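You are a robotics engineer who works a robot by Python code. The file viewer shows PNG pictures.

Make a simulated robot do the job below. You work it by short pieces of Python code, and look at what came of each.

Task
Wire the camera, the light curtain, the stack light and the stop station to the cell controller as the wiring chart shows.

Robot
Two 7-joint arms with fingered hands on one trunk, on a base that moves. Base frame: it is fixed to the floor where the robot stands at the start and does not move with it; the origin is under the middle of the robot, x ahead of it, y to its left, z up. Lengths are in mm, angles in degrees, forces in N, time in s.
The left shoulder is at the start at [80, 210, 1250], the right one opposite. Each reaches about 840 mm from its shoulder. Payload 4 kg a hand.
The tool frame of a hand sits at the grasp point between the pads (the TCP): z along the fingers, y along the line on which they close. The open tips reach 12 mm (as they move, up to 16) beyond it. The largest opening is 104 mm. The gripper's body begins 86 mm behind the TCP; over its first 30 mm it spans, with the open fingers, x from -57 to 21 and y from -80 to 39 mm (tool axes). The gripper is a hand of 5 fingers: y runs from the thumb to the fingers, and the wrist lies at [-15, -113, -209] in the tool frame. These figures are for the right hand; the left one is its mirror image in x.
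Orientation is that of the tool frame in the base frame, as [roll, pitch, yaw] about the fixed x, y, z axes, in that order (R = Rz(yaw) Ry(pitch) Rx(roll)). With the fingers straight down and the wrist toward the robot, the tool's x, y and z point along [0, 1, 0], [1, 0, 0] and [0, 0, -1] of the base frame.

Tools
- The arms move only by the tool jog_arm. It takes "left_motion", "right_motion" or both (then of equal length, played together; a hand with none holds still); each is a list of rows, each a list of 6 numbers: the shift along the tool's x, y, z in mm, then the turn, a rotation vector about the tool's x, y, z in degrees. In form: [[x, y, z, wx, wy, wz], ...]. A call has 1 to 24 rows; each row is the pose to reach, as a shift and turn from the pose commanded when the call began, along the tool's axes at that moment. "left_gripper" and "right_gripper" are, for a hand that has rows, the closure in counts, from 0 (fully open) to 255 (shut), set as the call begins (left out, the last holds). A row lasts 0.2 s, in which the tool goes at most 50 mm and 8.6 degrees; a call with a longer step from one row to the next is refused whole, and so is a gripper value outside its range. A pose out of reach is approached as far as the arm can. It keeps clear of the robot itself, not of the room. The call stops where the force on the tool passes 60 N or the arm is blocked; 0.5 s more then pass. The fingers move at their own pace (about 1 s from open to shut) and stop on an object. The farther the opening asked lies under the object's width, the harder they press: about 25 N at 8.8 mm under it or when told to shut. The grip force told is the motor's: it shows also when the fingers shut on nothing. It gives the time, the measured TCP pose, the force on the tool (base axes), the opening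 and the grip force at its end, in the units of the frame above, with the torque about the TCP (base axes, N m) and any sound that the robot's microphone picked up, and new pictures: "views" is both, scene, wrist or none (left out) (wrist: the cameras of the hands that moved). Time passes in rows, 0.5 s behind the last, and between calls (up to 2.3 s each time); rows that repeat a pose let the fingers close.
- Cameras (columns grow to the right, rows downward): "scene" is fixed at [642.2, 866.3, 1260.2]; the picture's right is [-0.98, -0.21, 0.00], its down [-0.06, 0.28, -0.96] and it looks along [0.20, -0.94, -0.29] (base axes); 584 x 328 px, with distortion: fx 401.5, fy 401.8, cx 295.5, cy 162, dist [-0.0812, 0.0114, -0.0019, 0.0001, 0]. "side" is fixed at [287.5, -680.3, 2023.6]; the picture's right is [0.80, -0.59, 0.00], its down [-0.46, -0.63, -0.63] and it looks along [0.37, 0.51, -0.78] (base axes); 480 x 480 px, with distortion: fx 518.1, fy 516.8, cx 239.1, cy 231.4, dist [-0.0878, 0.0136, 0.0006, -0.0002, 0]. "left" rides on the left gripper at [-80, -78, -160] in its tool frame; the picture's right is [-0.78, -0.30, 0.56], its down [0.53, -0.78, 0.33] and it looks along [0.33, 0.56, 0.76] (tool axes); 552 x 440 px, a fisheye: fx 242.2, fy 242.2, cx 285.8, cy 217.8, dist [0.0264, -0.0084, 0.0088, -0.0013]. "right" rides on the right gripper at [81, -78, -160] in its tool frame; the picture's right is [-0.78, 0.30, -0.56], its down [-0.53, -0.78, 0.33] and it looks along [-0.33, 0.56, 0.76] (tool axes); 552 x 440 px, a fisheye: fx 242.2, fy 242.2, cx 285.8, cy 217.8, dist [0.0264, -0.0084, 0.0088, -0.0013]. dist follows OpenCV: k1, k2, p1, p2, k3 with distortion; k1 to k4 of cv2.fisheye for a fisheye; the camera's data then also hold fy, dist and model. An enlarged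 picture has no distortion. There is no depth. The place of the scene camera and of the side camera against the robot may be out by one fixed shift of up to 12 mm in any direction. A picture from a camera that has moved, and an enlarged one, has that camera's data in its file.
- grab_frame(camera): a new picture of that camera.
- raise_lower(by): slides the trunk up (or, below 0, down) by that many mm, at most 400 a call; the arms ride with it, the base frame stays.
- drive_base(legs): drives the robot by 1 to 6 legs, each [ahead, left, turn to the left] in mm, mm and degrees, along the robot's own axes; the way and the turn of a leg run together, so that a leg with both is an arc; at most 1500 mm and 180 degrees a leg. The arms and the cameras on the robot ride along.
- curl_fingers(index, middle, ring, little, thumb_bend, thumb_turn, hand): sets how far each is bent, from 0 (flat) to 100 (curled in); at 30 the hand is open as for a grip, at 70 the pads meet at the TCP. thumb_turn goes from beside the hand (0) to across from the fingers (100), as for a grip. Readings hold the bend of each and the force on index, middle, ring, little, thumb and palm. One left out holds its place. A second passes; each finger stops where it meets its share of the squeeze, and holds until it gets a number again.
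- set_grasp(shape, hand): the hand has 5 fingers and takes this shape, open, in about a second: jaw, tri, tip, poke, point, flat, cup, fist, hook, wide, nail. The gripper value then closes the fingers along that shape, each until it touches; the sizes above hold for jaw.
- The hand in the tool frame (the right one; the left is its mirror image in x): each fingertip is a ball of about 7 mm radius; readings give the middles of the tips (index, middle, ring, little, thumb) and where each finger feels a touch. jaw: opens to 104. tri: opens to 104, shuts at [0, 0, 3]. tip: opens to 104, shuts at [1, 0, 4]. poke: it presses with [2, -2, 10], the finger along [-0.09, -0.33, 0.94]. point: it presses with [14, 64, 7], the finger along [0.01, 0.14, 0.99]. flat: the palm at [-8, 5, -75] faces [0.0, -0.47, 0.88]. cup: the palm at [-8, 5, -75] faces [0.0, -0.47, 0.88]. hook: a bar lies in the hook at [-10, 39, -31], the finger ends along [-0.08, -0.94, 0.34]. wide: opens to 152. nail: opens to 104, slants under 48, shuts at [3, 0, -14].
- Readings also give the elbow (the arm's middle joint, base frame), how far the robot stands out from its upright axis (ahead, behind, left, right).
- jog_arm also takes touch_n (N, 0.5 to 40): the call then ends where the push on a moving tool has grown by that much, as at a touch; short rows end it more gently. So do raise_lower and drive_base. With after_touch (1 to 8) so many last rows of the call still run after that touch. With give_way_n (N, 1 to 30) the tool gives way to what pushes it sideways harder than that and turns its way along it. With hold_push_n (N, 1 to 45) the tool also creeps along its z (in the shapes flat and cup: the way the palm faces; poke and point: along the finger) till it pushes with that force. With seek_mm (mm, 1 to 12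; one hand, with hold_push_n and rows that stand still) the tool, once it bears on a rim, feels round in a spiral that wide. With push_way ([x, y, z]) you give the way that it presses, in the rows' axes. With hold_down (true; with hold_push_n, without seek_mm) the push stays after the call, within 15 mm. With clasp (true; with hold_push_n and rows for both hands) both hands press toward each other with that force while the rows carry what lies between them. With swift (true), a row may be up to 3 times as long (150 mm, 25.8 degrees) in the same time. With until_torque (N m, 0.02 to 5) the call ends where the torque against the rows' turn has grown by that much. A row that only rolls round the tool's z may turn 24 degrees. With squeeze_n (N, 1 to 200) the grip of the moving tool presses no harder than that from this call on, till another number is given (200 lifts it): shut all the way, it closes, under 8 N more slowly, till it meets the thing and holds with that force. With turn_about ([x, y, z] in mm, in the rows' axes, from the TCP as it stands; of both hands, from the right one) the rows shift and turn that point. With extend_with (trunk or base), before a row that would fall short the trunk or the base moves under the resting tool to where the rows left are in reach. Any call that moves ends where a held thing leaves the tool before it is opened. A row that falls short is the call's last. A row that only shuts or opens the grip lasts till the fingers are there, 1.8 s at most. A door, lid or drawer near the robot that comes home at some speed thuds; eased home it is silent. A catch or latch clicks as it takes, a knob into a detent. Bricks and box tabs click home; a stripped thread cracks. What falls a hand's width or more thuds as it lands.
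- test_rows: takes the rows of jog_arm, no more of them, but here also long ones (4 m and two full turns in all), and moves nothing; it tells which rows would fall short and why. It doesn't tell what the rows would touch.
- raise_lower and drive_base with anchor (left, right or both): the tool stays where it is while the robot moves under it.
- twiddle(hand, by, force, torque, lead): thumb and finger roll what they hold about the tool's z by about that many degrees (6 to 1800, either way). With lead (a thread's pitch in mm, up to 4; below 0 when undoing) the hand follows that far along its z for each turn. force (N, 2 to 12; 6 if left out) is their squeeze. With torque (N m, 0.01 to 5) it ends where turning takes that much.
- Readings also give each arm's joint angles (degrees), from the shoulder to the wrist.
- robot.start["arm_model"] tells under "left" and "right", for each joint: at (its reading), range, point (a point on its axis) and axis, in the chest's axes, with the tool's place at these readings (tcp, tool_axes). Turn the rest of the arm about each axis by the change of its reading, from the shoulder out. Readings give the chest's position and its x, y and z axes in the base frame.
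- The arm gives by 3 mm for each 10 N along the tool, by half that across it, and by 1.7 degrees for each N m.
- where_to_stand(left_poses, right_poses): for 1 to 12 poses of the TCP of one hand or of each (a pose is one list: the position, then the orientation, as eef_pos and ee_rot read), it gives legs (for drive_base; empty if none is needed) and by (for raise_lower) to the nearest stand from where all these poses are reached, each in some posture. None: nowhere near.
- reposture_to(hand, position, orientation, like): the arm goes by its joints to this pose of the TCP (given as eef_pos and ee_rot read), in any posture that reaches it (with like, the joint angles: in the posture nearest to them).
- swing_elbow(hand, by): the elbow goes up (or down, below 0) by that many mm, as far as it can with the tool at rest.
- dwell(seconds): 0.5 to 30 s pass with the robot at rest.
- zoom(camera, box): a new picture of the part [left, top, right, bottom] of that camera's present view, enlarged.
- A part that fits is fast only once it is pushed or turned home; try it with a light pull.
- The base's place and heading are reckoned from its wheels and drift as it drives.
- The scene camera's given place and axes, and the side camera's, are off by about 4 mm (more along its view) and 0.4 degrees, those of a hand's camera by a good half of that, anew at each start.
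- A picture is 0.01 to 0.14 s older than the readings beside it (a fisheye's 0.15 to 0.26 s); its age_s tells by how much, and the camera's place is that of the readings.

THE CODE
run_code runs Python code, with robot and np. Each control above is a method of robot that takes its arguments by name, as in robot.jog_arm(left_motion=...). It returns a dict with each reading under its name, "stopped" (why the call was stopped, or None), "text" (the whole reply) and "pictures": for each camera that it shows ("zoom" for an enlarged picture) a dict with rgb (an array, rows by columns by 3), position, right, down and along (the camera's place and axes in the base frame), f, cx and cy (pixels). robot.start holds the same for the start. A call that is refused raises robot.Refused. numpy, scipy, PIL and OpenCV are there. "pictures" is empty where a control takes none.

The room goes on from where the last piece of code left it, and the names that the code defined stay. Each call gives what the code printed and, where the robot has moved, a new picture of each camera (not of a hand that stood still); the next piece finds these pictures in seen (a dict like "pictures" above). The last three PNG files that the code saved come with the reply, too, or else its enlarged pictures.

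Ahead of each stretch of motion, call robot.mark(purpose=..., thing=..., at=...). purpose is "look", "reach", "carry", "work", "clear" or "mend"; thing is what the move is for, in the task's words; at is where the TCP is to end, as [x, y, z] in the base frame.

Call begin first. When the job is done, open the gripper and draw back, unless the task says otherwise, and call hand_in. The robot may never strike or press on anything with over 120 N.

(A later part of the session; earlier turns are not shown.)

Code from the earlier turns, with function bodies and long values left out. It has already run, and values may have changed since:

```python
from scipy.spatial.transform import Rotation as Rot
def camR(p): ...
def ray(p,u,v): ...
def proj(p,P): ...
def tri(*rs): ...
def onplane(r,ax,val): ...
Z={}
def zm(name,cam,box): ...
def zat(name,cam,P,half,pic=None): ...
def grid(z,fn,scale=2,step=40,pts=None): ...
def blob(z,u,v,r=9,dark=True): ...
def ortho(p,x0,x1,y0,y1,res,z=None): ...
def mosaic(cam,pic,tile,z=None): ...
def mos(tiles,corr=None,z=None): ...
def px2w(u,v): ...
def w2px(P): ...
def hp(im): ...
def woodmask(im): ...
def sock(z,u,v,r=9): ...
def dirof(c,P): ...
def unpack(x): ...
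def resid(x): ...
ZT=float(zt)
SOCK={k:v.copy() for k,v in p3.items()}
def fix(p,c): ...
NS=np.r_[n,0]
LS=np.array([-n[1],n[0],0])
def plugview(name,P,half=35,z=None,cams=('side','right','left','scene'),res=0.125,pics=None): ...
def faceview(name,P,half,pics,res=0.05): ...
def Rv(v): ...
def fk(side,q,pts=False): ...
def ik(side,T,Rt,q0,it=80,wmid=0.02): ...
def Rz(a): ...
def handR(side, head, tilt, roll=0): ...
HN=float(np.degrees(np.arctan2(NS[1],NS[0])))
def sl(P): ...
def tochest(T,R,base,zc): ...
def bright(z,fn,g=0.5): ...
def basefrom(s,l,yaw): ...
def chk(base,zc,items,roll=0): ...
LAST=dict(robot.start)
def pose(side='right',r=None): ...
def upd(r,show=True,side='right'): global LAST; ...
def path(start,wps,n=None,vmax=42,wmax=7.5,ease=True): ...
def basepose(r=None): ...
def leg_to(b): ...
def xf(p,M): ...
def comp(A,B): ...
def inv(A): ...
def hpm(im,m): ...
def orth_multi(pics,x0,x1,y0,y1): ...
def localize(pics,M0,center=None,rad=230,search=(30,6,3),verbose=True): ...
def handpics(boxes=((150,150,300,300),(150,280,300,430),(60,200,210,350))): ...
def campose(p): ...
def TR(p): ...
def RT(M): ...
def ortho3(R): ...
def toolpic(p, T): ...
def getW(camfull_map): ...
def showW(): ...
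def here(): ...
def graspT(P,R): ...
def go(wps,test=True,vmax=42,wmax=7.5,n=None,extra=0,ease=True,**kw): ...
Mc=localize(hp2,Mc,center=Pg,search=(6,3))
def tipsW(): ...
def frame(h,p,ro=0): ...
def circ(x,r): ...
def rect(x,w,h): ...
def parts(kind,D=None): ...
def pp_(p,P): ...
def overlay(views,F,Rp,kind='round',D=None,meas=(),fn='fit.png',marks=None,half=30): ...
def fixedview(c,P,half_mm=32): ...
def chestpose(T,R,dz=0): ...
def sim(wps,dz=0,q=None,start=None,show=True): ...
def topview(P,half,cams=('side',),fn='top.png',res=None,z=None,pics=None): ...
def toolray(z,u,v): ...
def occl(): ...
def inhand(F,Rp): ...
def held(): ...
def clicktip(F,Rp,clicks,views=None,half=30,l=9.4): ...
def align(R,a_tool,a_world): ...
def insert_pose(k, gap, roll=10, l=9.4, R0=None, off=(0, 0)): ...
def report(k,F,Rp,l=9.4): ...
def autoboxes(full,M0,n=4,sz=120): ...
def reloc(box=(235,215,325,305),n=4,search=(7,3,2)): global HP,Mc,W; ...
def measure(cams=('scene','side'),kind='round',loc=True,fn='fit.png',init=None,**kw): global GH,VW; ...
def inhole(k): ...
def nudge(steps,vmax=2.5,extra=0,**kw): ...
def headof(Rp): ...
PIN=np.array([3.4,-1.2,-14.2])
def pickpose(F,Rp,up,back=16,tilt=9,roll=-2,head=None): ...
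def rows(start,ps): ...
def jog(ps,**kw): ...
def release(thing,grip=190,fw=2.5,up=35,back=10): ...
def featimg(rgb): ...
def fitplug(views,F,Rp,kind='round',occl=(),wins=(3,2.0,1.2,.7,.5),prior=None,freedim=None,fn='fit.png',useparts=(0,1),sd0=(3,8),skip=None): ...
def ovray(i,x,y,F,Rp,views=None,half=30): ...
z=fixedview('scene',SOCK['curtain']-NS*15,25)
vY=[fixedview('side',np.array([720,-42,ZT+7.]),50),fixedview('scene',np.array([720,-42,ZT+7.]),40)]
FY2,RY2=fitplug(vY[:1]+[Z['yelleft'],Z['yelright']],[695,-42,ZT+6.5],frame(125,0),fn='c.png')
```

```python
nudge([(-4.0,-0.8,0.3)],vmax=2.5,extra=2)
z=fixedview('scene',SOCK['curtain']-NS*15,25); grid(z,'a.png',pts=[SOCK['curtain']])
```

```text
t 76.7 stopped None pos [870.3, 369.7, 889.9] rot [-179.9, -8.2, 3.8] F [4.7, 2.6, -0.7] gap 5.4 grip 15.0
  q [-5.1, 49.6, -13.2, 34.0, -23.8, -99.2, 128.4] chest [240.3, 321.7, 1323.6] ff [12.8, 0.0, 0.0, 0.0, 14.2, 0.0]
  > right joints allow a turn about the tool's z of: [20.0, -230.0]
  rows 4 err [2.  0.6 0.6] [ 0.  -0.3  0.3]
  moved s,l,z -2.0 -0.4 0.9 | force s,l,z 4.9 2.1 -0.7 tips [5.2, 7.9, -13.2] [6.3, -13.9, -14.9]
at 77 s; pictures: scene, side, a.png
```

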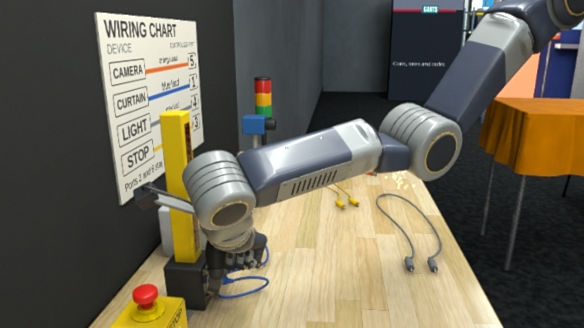

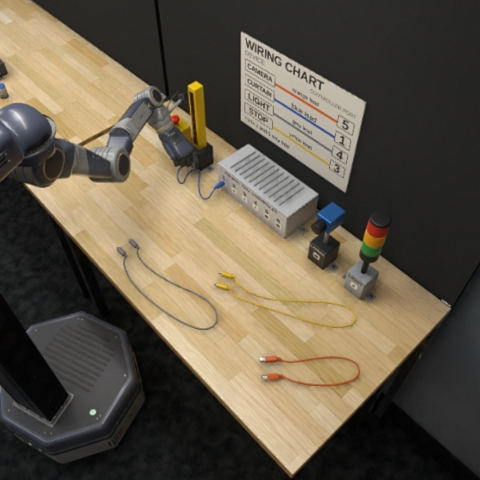

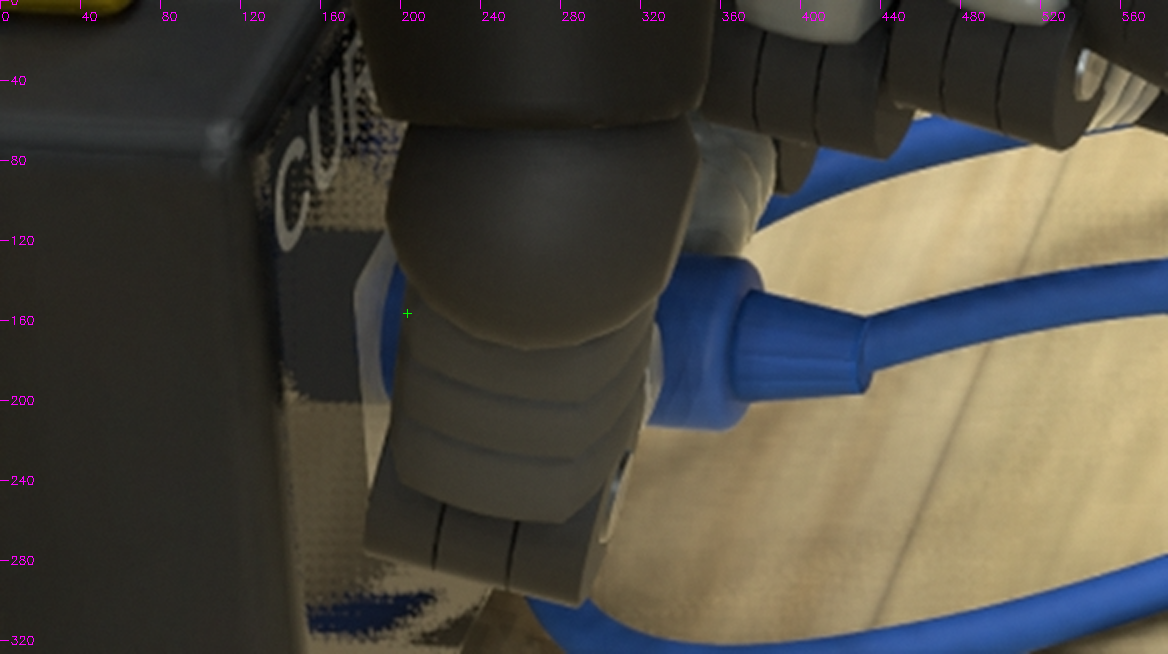

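```python
release('blue lead, second plug',up=40,back=15)
T,R=here(); Tp,Rp_=pickpose(FY2,RY2,22); yv=Rp_[:,1].copy(); yv[2]=0
robot.mark(purpose='reach',thing='yellow lead, first plug',at=[float(x) for x in pickpose(FY2,RY2,0)[0]])
w=[(T-NS*85+[0,0,30],handR('right',15,9,0)),(np.array([730,130,955.]),handR('right',70,9,0)),(Tp-yv*6+[0,0,25],handR('right',120,9,-2)),(Tp-yv*6,Rp_)]
go(w,wmax=8.2,right_gripper=192)
print(LAST['right_elbow'],LAST['right_fingertips'])
reloc(); ft=tipsW()
VW=[xf(HP[1],Mc),fixedview('scene',ft.mean(0)-[0,0,5],40),fixedview('side',ft.mean(0),60)]
grid(VW[1],'a.png',pts=ft); grid(xf(zm('t','right',(270,170,370,270)),Mc),'b.png',pts=ft)
vs=[fixedview('side',SOCK['curtain']-NS*10),fixedview('scene',SOCK['curtain']-NS*10)]
F1,R1=fitplug(vs,SOCK['curtain'],frame(HN,0),useparts=(0,),fn='c.png'); report('curtain',F1,R1)
```

```text
t 78.0 stopped None pos [855.3, 365.8, 927.8] rot [-179.8, -8.2, 3.6] F [0.3, 0.1, -0.1] gap 26.7 grip 0.0
  q [-4.3, 47.0, -13.6, 46.1, -24.8, -107.9, 124.4] chest [237.7, 319.7, 1322.6] ff [0.0, 0.0, 0.0, 0.0, 0.0, 0.0]
  > right joints allow a turn about the tool's z of: [50.0, -270.0]
t 81.9 stopped None pos [699.3, -56.1, 878.9] rot [178.2, -9.0, 125.9] F [-0.6, -0.2, 0.0] gap 25.5 grip 0.1
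  q [58.8, 28.2, 39.0, 69.8, 20.3, -107.1, -93.6] chest [236.9, 318.9, 1320.9] ff [0.0, 0.1, 0.0, 0.1, 0.0, 0.0]
  > right joints allow a turn about the tool's z of: [260.0, -110.0]
  rows 17 err [-0.2  2.2  1.3] [-0.1  0.2 -0.2]
[518.5, 110.7, 1048.3] [[2.7, 19.4, -12.9], [-9.7, -4.3, -46.4], [-24.7, -7.1, -56.3], [-37.9, -8.0, -62.0], [2.4, -20.4, -14.7]]
loc n=158 med=0.18 shift [3.06 3.22 4.62] rot [0.04, 0.08, 0.01] sd [0.09, 0.13, 0.12, 0.02, 0.02, 0.01]
W: tcp shift [3.95 1.91 1.79] rot [ 0.    0.   -0.02]
pinch [701.25 -54.23 895.21] above bench 33.9 tilt err [ 0.13 -0.01]
fit F [893.25 374.81 900.79] head 5.6 pitch 1.5 roll 0.0 n [109, 113] sd [0.09 0.1  0.09 0.2  0.36 0.4 ] {}
tip vs curtain: depth 9.15  left 0.27  up -0.21 | yaw -0.6 pitch 1.5
at 82 s; pictures: scene, right, side, a.png, b.png, c.png
```

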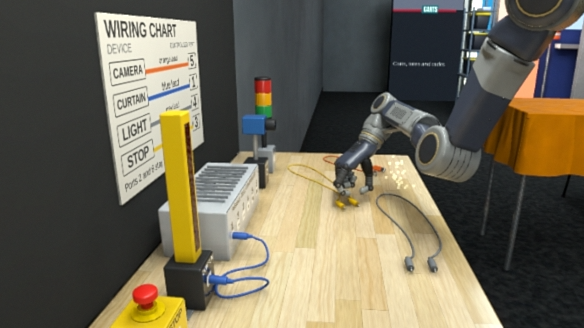

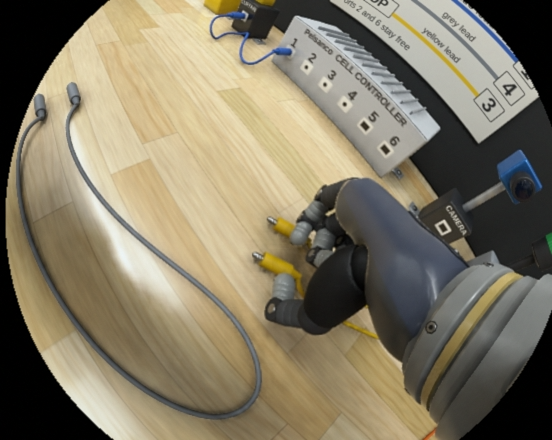

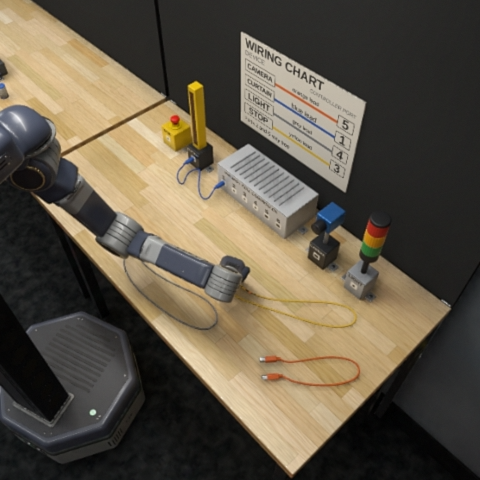

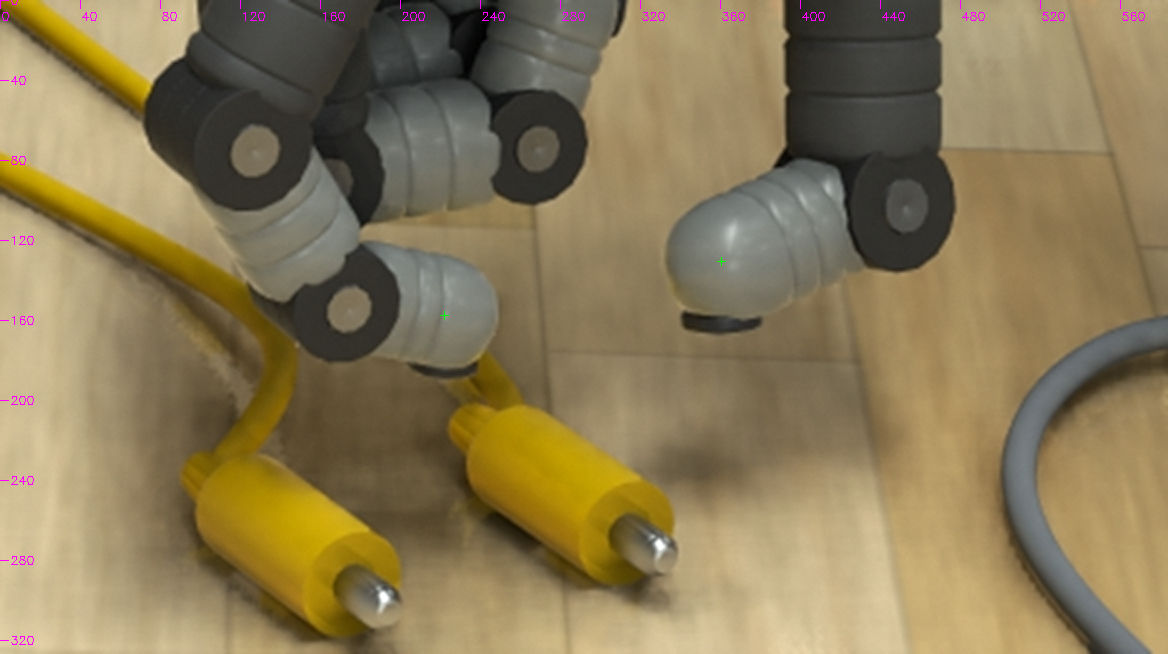

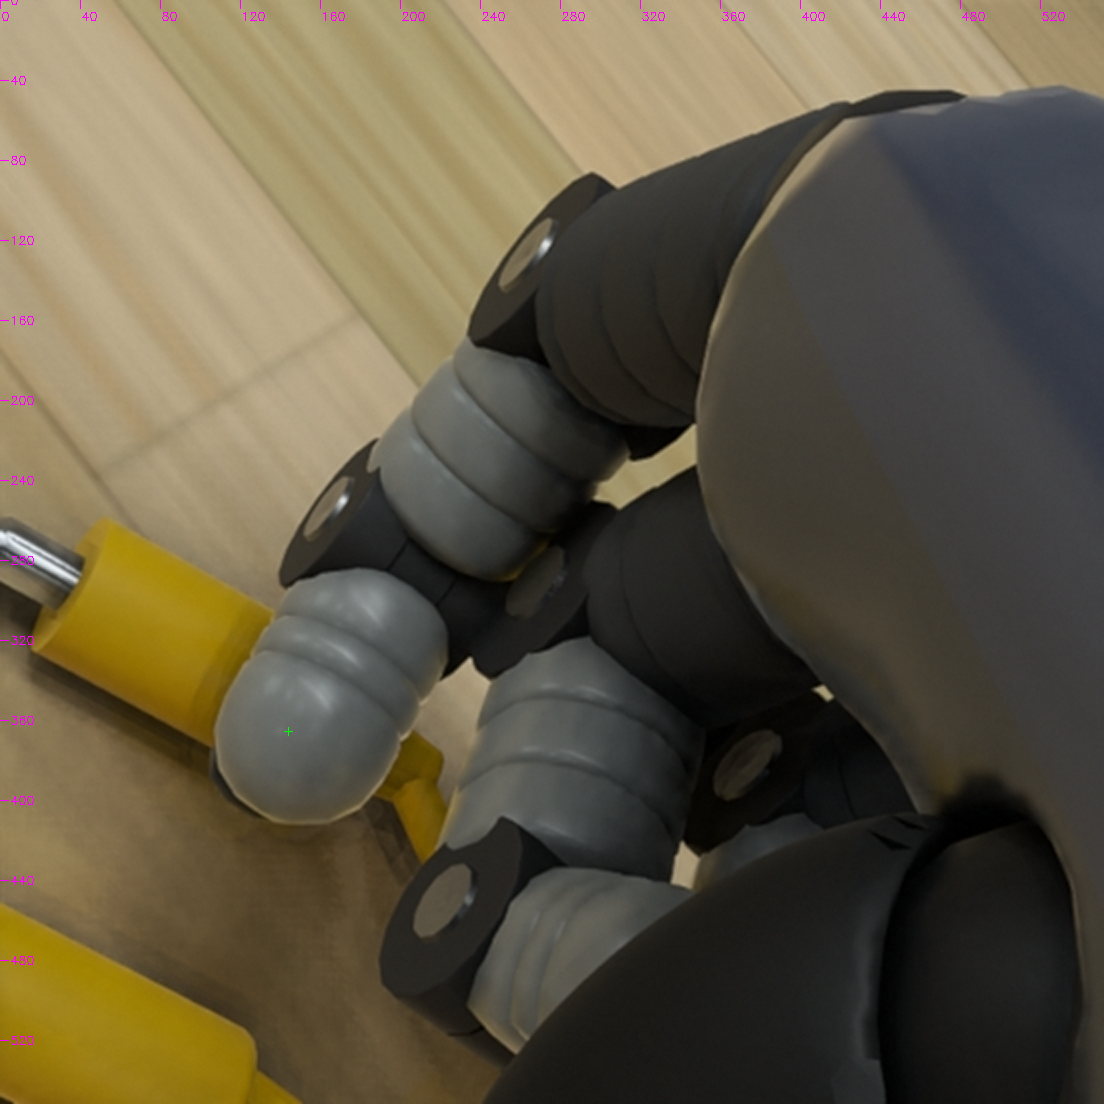

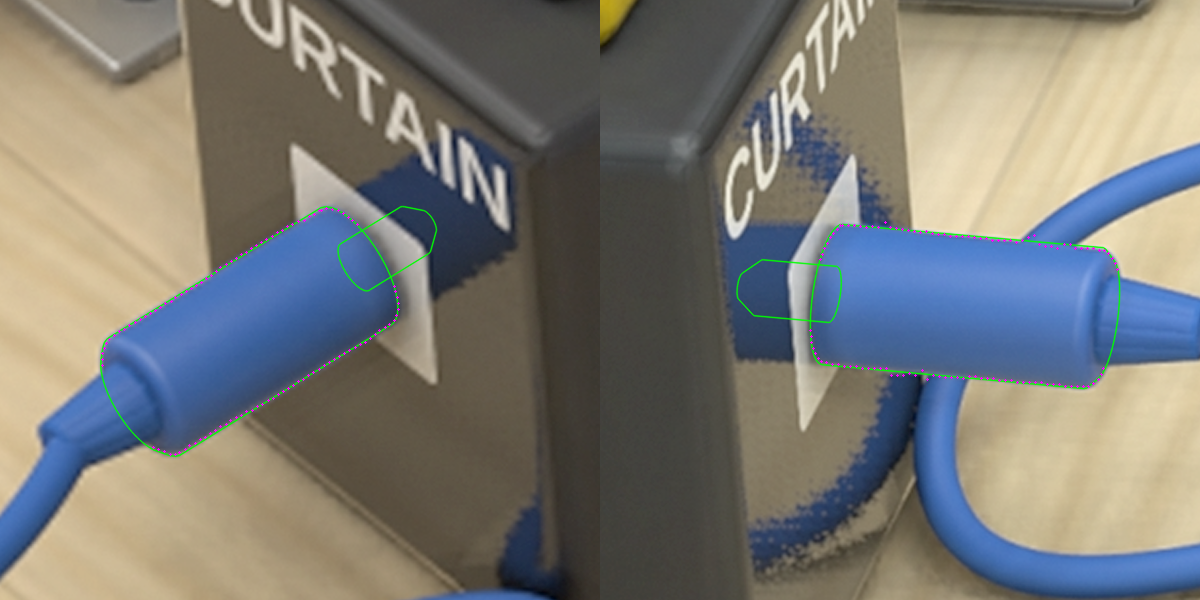

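```python
Tp,Rp_=pickpose(FY2,RY2,-0.7); Tp=Tp-yv*6.3
go([(Tp+[0,0,13],Rp_),(Tp,Rp_)],vmax=5,right_gripper=207,extra=1,touch_n=4)
reloc(); ft=tipsW(); print(ft-[0,0,ZT],LAST['right_finger forces'])
VW=[xf(HP[1],Mc),fixedview('scene',FY2)]
overlay(VW,FY2,RY2,fn='a.png',marks=ft,half=40)
```

```text
t 83.7 stopped None pos [697.2, -61.7, 853.5] rot [177.9, -8.9, 126.5] F [0.3, -0.2, -0.1] gap 18.7 grip 0.0
  q [60.9, 28.4, 38.6, 64.3, 19.6, -103.6, -97.3] chest [236.5, 319.1, 1320.9] ff [0.0, 0.0, 0.1, 0.0, 1.6, 0.0]
  > right joints allow a turn about the tool's z of: [250.0, -100.0]
  rows 7 err [-0.6 -1.4  1. ] [-0.  -0.1  0.1]
loc n=183 med=0.18 shift [2.84 2.67 3.42] rot [-0.1, 0.01, 0.12] sd [0.05, 0.12, 0.08, 0.01, 0.01, 0.02]
W: tcp shift [4.6  2.09 1.11] rot [0.   0.   0.12]
pinch [699.72 -59.7  869.11] above bench 7.8 tilt err [ 0.04 -0.05]
[[714.7  -48.63   7.45]
 [686.66 -69.65   7.75]] [0.0, 0.0, 0.1, 0.0, 1.6, 0.0]
at 84 s; pictures: scene, right, side, a.png
```

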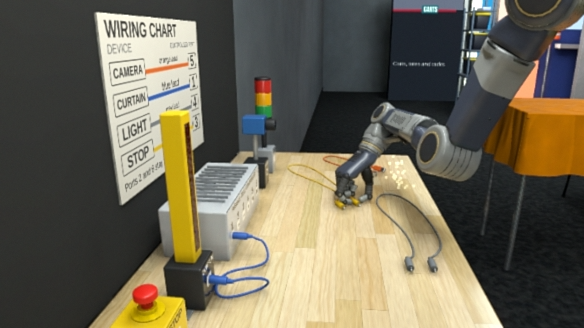

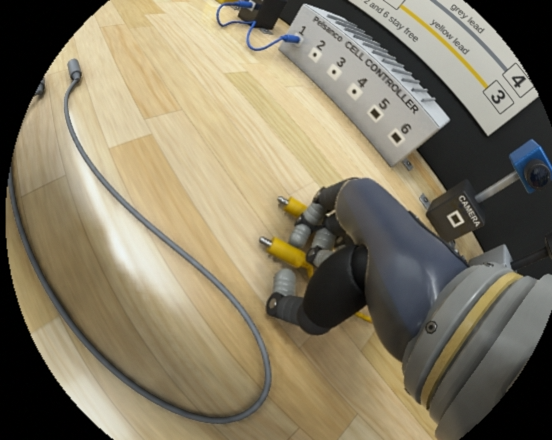

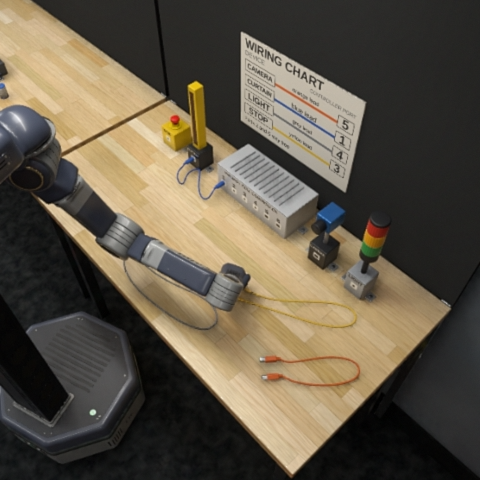

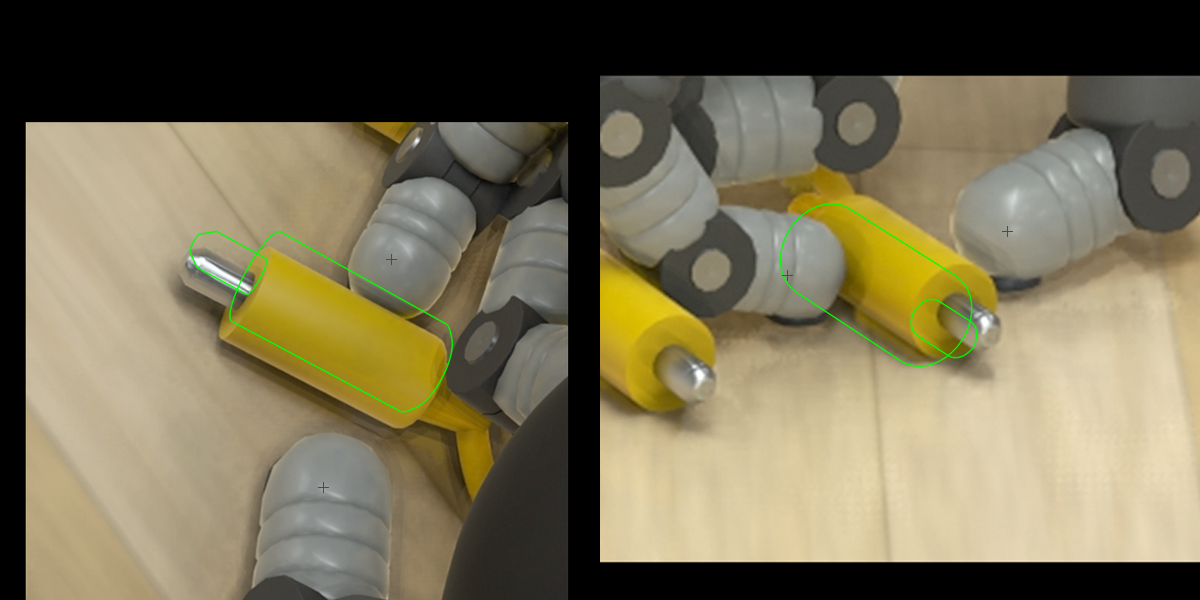

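```python
T,R=here()
jog([(T,R)]*4,right_gripper=255,squeeze_n=10)
print(LAST['right_fingertips'])
GH0=(np.array([19.6,-2.9,-9.8]),Rot.from_euler('zy',[-2,-9],degrees=True).as_matrix()@np.diag([1,-1,-1.])); GH=GH0
F,Rp=measure(cams=('scene',),fn='a.png')
Ti,Ri=insert_pose('stop',45,roll=28); T,R=here()
wY=[(T+[-2,3,28],R),(np.array([700,60,925.]),handR('right',105,9,0)),(np.array([740,330,925.]),handR('right',50,9,10)),(Ti+[-25,-15,15],Ri),(Ti,Ri)]
ps=path(here(),wY,wmax=8); print(len(ps)); print(robot.test_rows(right_motion=rows(here(),ps[:22]+[insert_pose('stop',-20,roll=28)]))['text'])
print(ik('right',*chestpose(*insert_pose('stop',-20,roll=28)),[0,40,0,60,-30,-80,110]))
```

```text
t 86.2 stopped None pos [697.8, -61.6, 852.8] rot [177.7, -8.9, 126.5] F [0.3, -0.2, 2.5] gap 8.4 grip 9.5
  q [60.7, 28.2, 38.7, 64.4, 19.8, -103.4, -97.3] chest [236.5, 319.1, 1320.9] ff [8.8, 0.0, 0.0, 0.0, 9.2, 0.0]
  > right joints allow a turn about the tool's z of: [250.0, -100.0]
[[4.6, 9.8, -14.6], [-7.9, -1.4, -58.5], [-25.3, -4.0, -66.2], [-38.1, -6.2, -70.4], [2.5, -13.4, -16.7]]
loc n=162 med=0.15 shift [2.64 2.43 3.41] rot [-0.19, 0.06, 0.22] sd [0.07, 0.14, 0.1, 0.01, 0.01, 0.02]
W: tcp shift [4.04 2.73 1.06] rot [0.   0.   0.17]
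pinch [699.72 -58.99 868.36] above bench 7.0 tilt err [-0.07  0.13]
fit F [687.91 -45.3  868.01] head 128.7 pitch 0.6 roll -2.3 n [90, 63] sd [0.09 0.1  0.09 0.31 0.28 0.36] {}
in hand: F [ 21.2  -2.6 -11.1] axis tilt 8.2 yaw -2.4 grip behind front 18.1 axis off tips [-0.3 -0.1  1.9]
19
every row is in reach
right fingertips at the last pose, as now bent (base frame): [[872.0, 489.0, 893.0], [854.0, 479.0, 936.0], [837.0, 477.0, 942.0], [824.0, 476.0, 946.0], [869.0, 509.0, 905.0]]
(array([-15.98,  58.97,  24.66,  23.58, -32.04, -80.8 , 125.88]), np.float64(3.639754730461873e-13), np.float64(1.9081885648134116e-14))
at 86 s; pictures: scene, right, side, a.png
```

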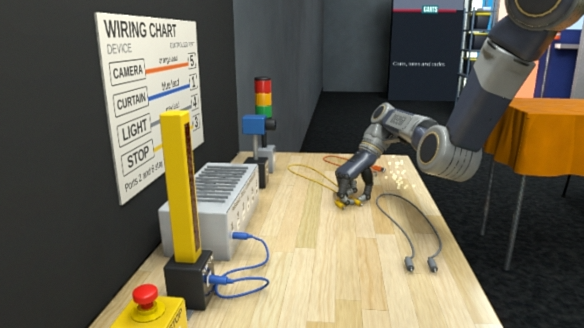

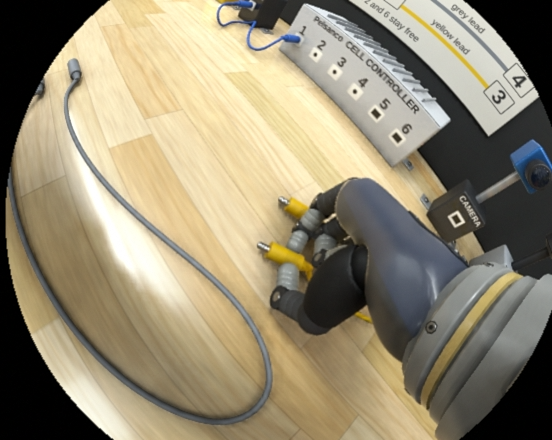

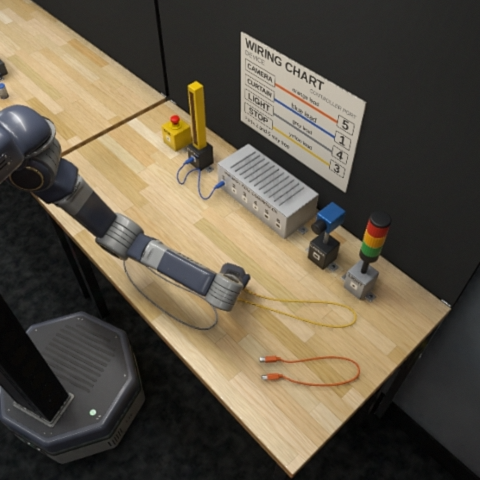

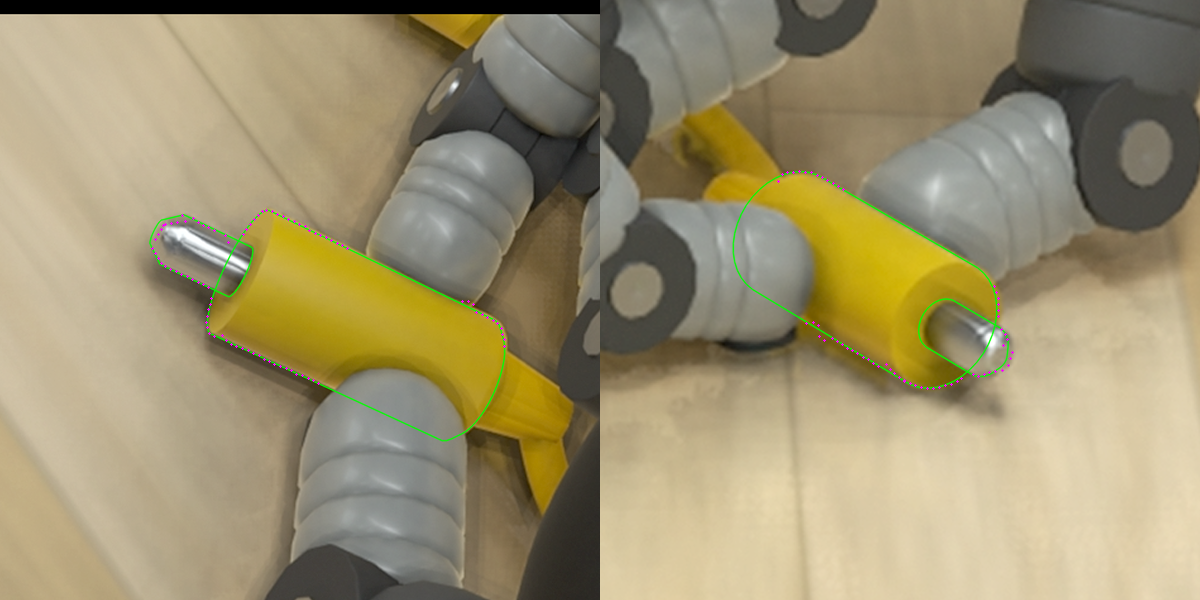

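```python
robot.mark(purpose='carry',thing='yellow lead, first plug to the stop station',at=[float(x) for x in Ti])
go(wY,wmax=8,vmax=38,test=False)
print(LAST['right_fingertips'],LAST['right_elbow'])
F,Rp=measure(cams=('side',),fn='a.png'); report('stop',F,Rp)
u,v=proj(xf(HP[0],Mc),SOCK['stop'])[0]; z=xf(zm('t','right',(u-30,v-30,u+30,v+30)),Mc); grid(z,'b.png',pts=[SOCK['stop']],scale=1)
```

```text
t 91.0 stopped None pos [801.8, 499.2, 886.9] rot [-152.0, -5.8, 0.4] F [-0.8, 0.2, -0.2] gap 7.8 grip 10.0
  q [-15.6, 42.5, 0.8, 50.8, -11.1, -94.8, 131.8] chest [237.1, 321.4, 1320.1] ff [7.9, 0.1, 0.0, 0.1, 7.8, 0.1]
  > right joints allow a turn about the tool's z of: [60.0, -110.0]
  rows 21 err [-1.5  1.5  0.1] [-0.2  0.3  0.3]
[[4.4, 10.3, -13.9], [-7.9, -1.4, -58.5], [-25.3, -4.0, -66.2], [-38.1, -6.2, -70.4], [2.5, -13.4, -16.7]] [540.4, 295.5, 1084.7]
loc n=131 med=0.29 shift [6.16 2.12 1.9 ] rot [-0.0, 0.16, 0.22] sd [0.09, 0.23, 0.14, 0.03, 0.03, 0.02]
W: tcp shift [ 2.9   1.17 -0.28] rot [0.   0.   0.23]
pinch [806.82 494.78 900.  ] above bench 38.7 tilt err [-0.06  0.12]
fit F [824.26 498.   897.59] head 5.6 pitch 3.8 roll 27.9 n [92, 45] sd [0.2  0.1  0.82 0.28 1.99 0.45] {}
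in hand: F [20.5 -1.9 -9.1] axis tilt 4.1 yaw -3.5 grip behind front 17.5 axis off tips [-0.3  0.7  5. ]
tip vs stop: depth -46.23  left 0.16  up -2.86 | yaw -0.6 pitch 3.8
at 91 s; pictures: scene, right, side, a.png, b.png
```

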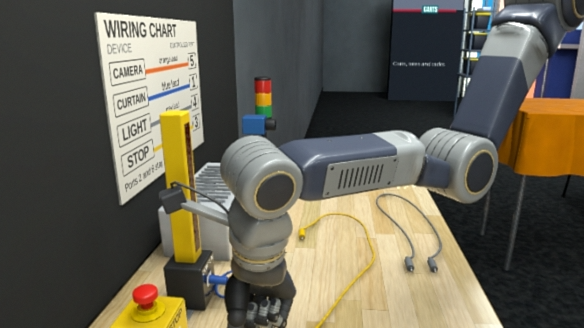

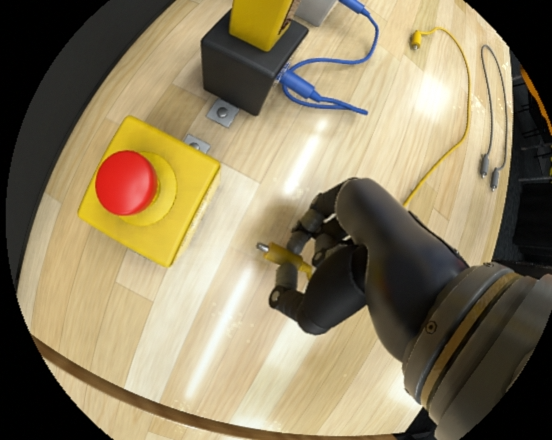

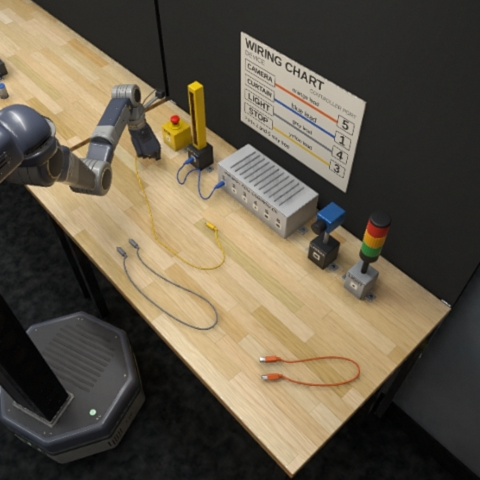

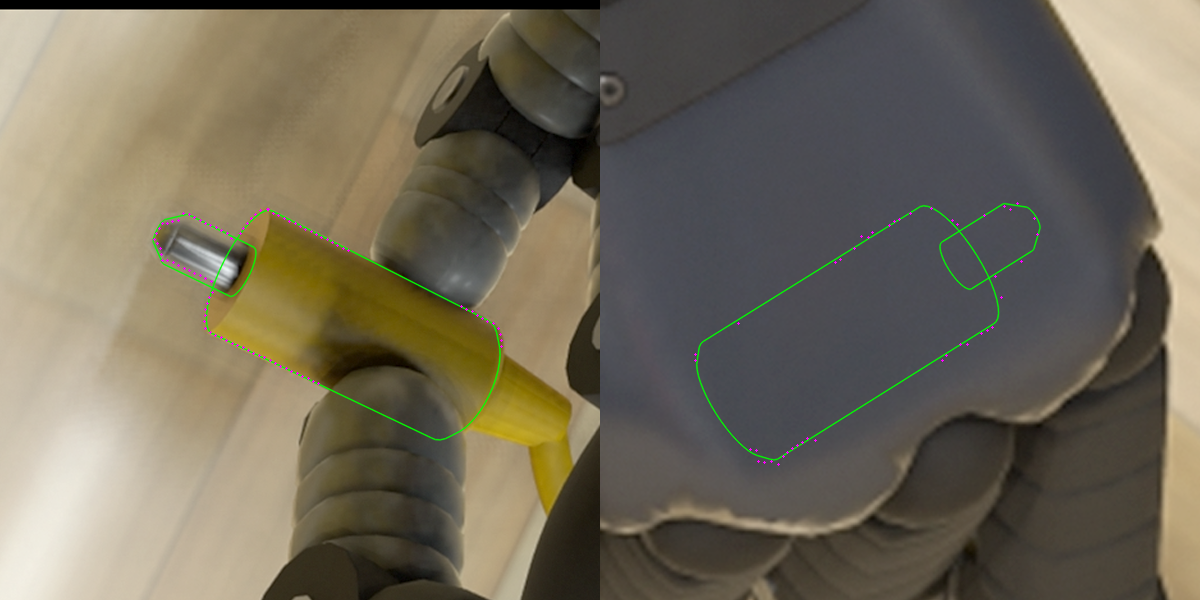

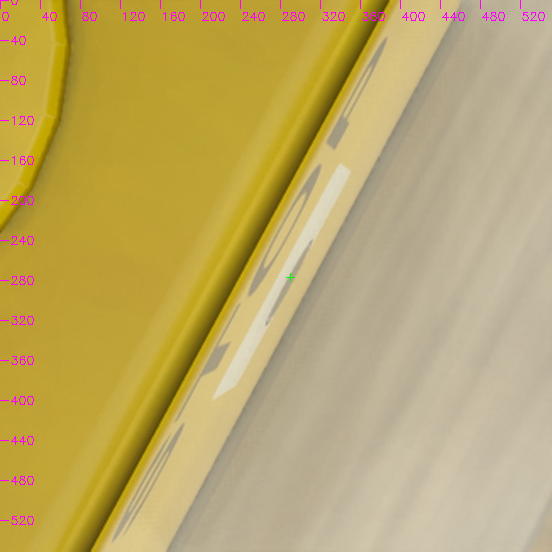

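```python
def seatprior(tilt=8.5,h=2.0,st=1.2,sh=.3):
    T,R=here(); ft=np.array(LAST['right_fingertips']); m=(ft[0]+ft[4])/2
    def pr(F,Rp):
        f=R.T@(F-T); a=R.T@Rp[:,0]; off=f+a*((m-f)@a)-m
        return np.array([(off[2]-h)/sh,(off[1]+0.3)/0.5,(np.degrees(np.arcsin(a[2]))-tilt)/st])
    return pr
def measure(cams=('scene','side'),kind='round',loc=True,fn='fit.png',init=None,seat=None,**kw):
    global VW,GH
    if loc: reloc()
    F,Rp=init or held()
    VW=[xf(HP[1],Mc)]+[fixedview(c,F-Rp[:,0]*7) for c in cams]
    if kind=='round' and seat is not False: kw['prior']=seatprior(**(seat or {}))
    F,Rp=fitplug(VW,F,Rp,kind=kind,occl=occl(),fn=fn,**kw)
    GH=inhand(F,Rp); return F,Rp
F,Rp=measure(cams=(),loc=False,fn='a.png'); report('stop',F,Rp)
Ti,Ri=insert_pose('stop',5,roll=28)
go([(Ti-NS*12,Ri),(Ti,Ri)],vmax=16)
F,Rp=measure(cams=(),fn='b.png'); report('stop',F,Rp)
z=fixedview('side',SOCK['stop']-NS*10,35); grid(z,'c.png',pts=[SOCK['stop'],F+Rp[:,0]*9.4])
```

```text
fit F [825.16 497.93 899.07] head 5.3 pitch -1.3 roll 27.9 n [94] sd [0.14 0.1  0.51 0.23 1.26 0.44] {}
in hand: F [ 21.6  -2.5 -10.4] axis tilt 8.5 yaw -0.8 grip behind front 18.7 axis off tips [-0.3 -0.7  2.2]
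tip vs stop: depth -45.33  left -0.05  up -2.22 | yaw -0.9 pitch -1.3
t 92.1 stopped None pos [842.7, 502.8, 886.3] rot [-151.9, -7.4, 0.8] F [0.4, 0.2, -0.3] gap 7.8 grip 10.3
  q [-13.0, 49.2, 0.7, 39.4, -12.0, -88.5, 130.1] chest [237.7, 319.7, 1320.2] ff [8.0, 0.0, 0.1, 0.1, 7.7, 0.1]
  > right joints allow a turn about the tool's z of: [30.0, -220.0]
  rows 3 err [ 0.5 -0.2 -2.1] [-0.1 -0.3 -0.5]
loc n=93 med=0.18 shift [ 5.13 -0.64  1.39] rot [0.16, 0.29, 0.12] sd [0.12, 0.22, 0.2, 0.03, 0.04, 0.02]
W: tcp shift [ 2.87  0.38 -0.46] rot [0.  0.  0.2]
pinch [847.36 497.58 899.26] above bench 37.9 tilt err [0.06 0.27]
fit F [865.72 500.99 898.94] head 6.3 pitch 0.7 roll 27.9 n [93] sd [0.13 0.08 0.5  0.24 1.21 0.4 ] {}
in hand: F [ 21.6  -2.7 -10.4] axis tilt 8.4 yaw -1.6 grip behind front 18.7 axis off tips [-0.3 -0.6  2.2]
tip vs stop: depth -4.67  left -1.21  up -2.03 | yaw 0.2 pitch 0.7
at 92 s; pictures: scene, right, side, a.png, b.png, c.png
```

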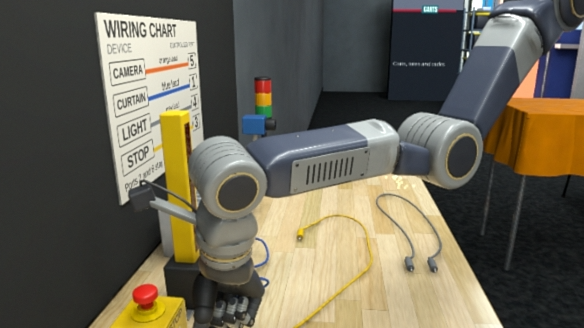

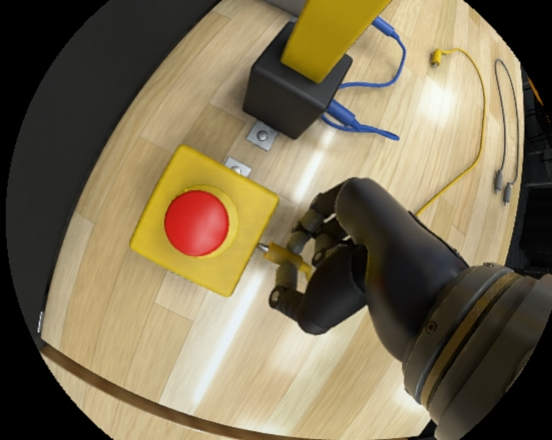

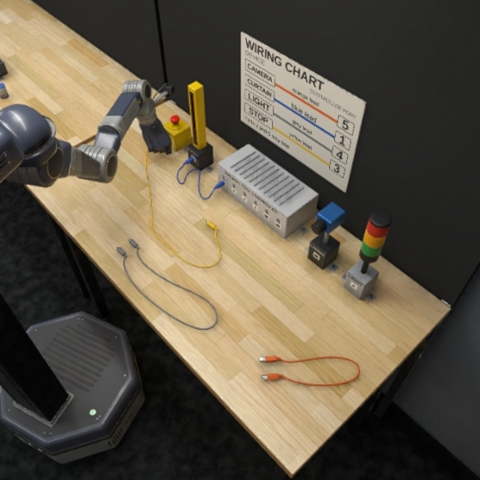

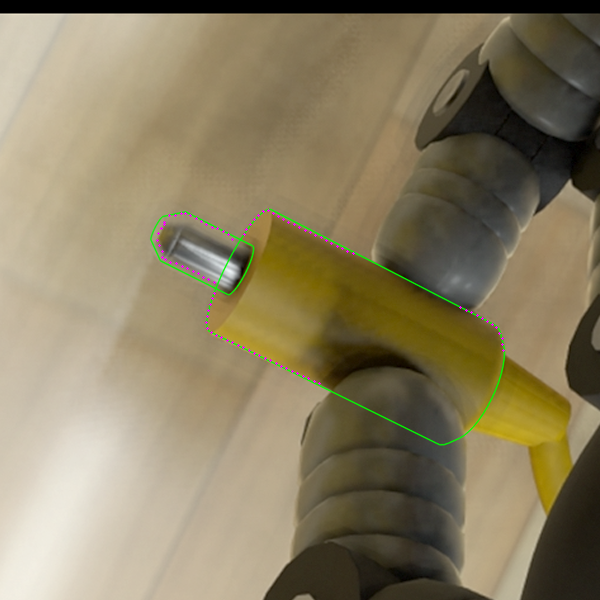

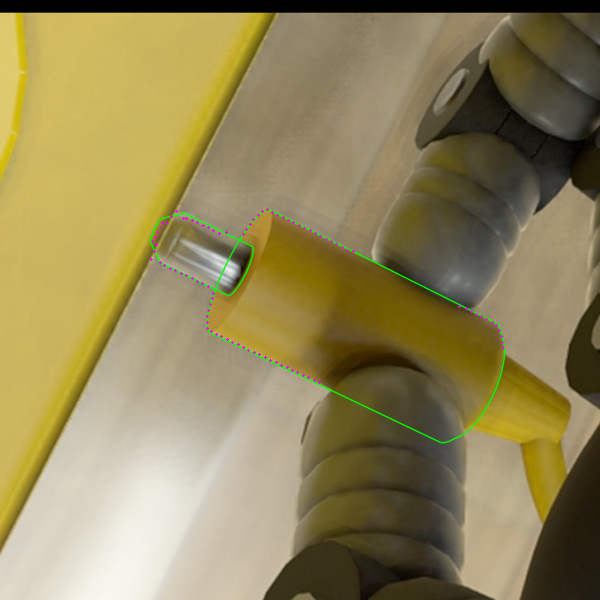

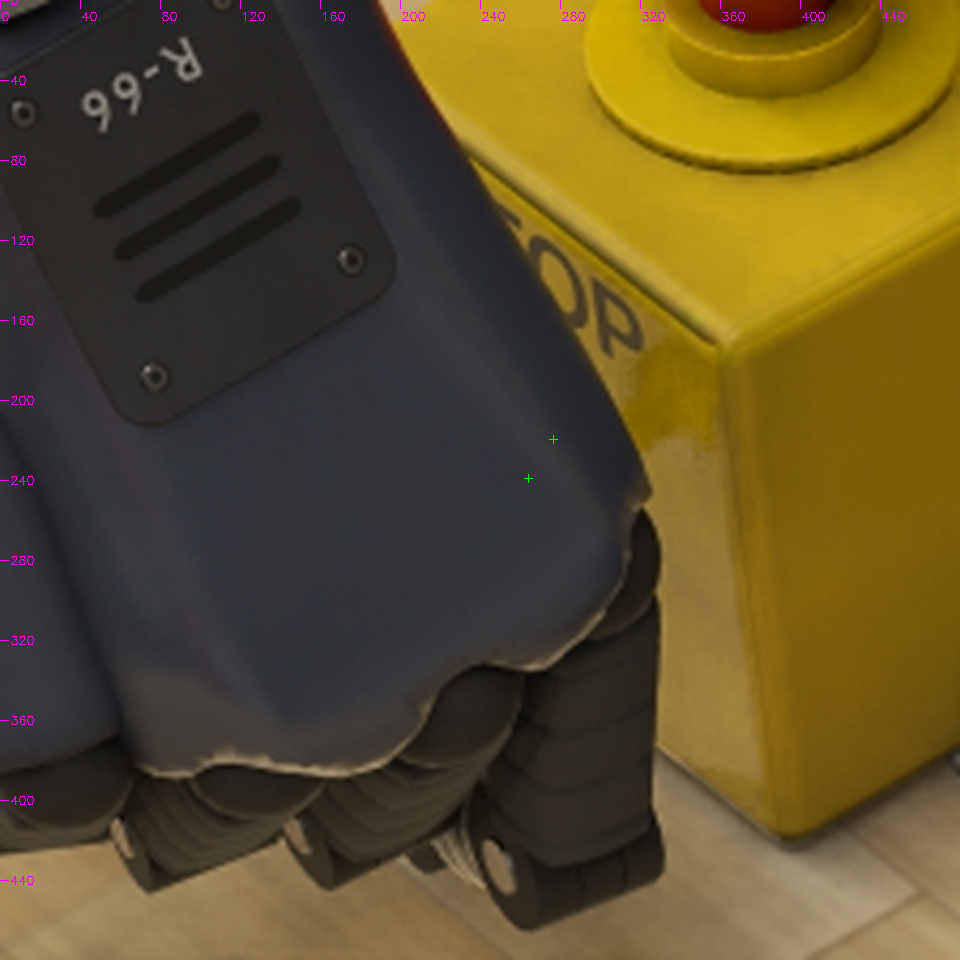

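```python
robot.mark(purpose='work',thing='yellow lead, first plug into the stop station',at=[float(x) for x in insert_pose('stop',-9.4,R0=here()[1])[0]])
nudge([(2.2,1.2,2.2)],vmax=4)
F,Rp=measure(cams=(),fn='b.png'); report('stop',F,Rp)
```

```text
t 93.3 stopped None pos [844.9, 502.5, 888.7] rot [-151.9, -7.4, 0.8] F [0.4, 0.5, -1.1] gap 7.8 grip 9.5
  q [-12.9, 49.7, 0.7, 38.9, -12.0, -88.4, 130.1] chest [237.5, 319.6, 1320.2] ff [8.0, 0.0, 0.0, 0.0, 7.7, 0.1]
  > right joints allow a turn about the tool's z of: [30.0, -210.0]
  rows 1 err [ 0.1 -1.7  0.2] [0. 0. 0.]
  moved s,l,z 2.2 -0.5 2.4 | force s,l,z 0.4 0.5 -1.1 tips [4.4, 10.3, -13.9] [2.5, -13.4, -16.7]
loc n=104 med=0.20 shift [6.45 0.25 1.96] rot [0.12, 0.13, 0.13] sd [0.1, 0.22, 0.19, 0.03, 0.04, 0.02]
W: tcp shift [ 2.93  2.03 -0.29] rot [0.   0.   0.15]
pinch [849.61 498.93 901.83] above bench 40.5 tilt err [0.09 0.08]
fit F [867.96 502.27 901.44] head 6.1 pitch 0.4 roll 27.8 n [93] sd [0.13 0.09 0.51 0.24 1.24 0.42] {}
in hand: F [ 21.6  -2.6 -10.3] axis tilt 8.6 yaw -1.3 grip behind front 18.7 axis off tips [-0.3 -0.6  2.2]
tip vs stop: depth -2.31  left -0.22  up 0.43 | yaw -0.1 pitch 0.4
at 93 s; pictures: scene, side, b.png
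```

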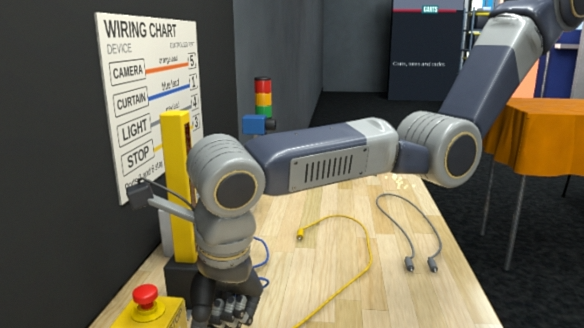

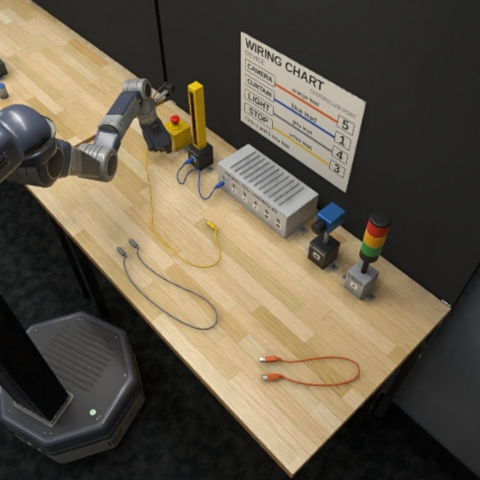

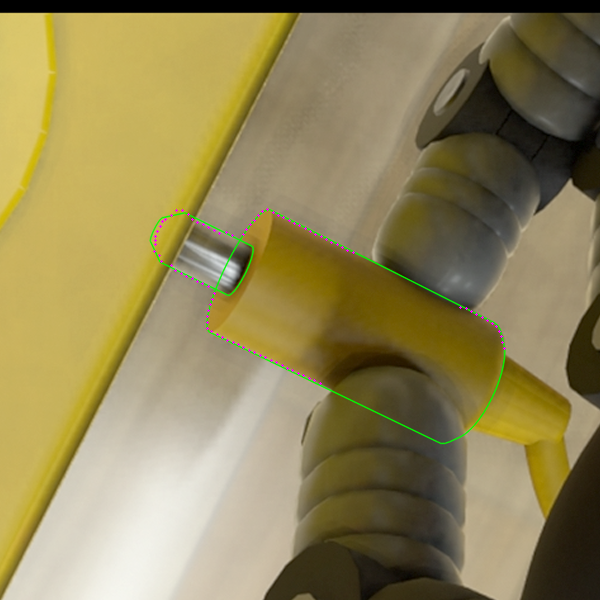

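```python
nudge([(6,0.1,-0.2),(20.5,-0.5,0.6)],vmax=2.6,touch_n=19,squeeze_n=15,right_gripper=255,extra=1)
reloc(); T,R=here(); print('pinch vs socket',(T+R@PIN-SOCK['stop'])@NS,(T+R@PIN-SOCK['stop'])@LS,(T+R@PIN-SOCK['stop'])[2])
overlay([xf(HP[1],Mc)],SOCK['stop'],frame(HN,0),fn='a.png')
```

```text
t 95.4 stopped None pos [861.5, 503.9, 887.4] rot [-152.1, -7.0, 0.7] F [-12.3, -1.3, 1.7] gap 7.7 grip 15.3
  q [-11.8, 54.2, 0.7, 30.9, -12.0, -85.2, 129.6] chest [235.9, 320.5, 1319.4] ff [14.4, 0.1, 0.0, 0.0, 14.2, 0.0]
  > right joints allow a turn about the tool's z of: [20.0, -200.0]
  > heard: snap
  rows 9 err [-3.8 -0.3 -1.9] [-0.2  0.4 -0.1]
  moved s,l,z 16.7 -0.4 -1.3 | force s,l,z -12.4 0.0 1.7 tips [3.2, 9.6, -14.8] [-0.1, -11.4, -15.8]
loc n=100 med=0.12 shift [5.15 0.17 2.97] rot [0.17, -0.09, 0.05] sd [0.07, 0.21, 0.2, 0.02, 0.03, 0.02]
W: tcp shift [1.16 1.04 1.62] rot [0.   0.   0.24]
pinch [864.53 499.39 902.45] above bench 41.1 tilt err [ 0.16 -0.2 ]
pinch vs socket -15.427160279424816 -2.7017331689428676 1.3729391914832831
at 95 s; pictures: scene, right, side, a.png
```

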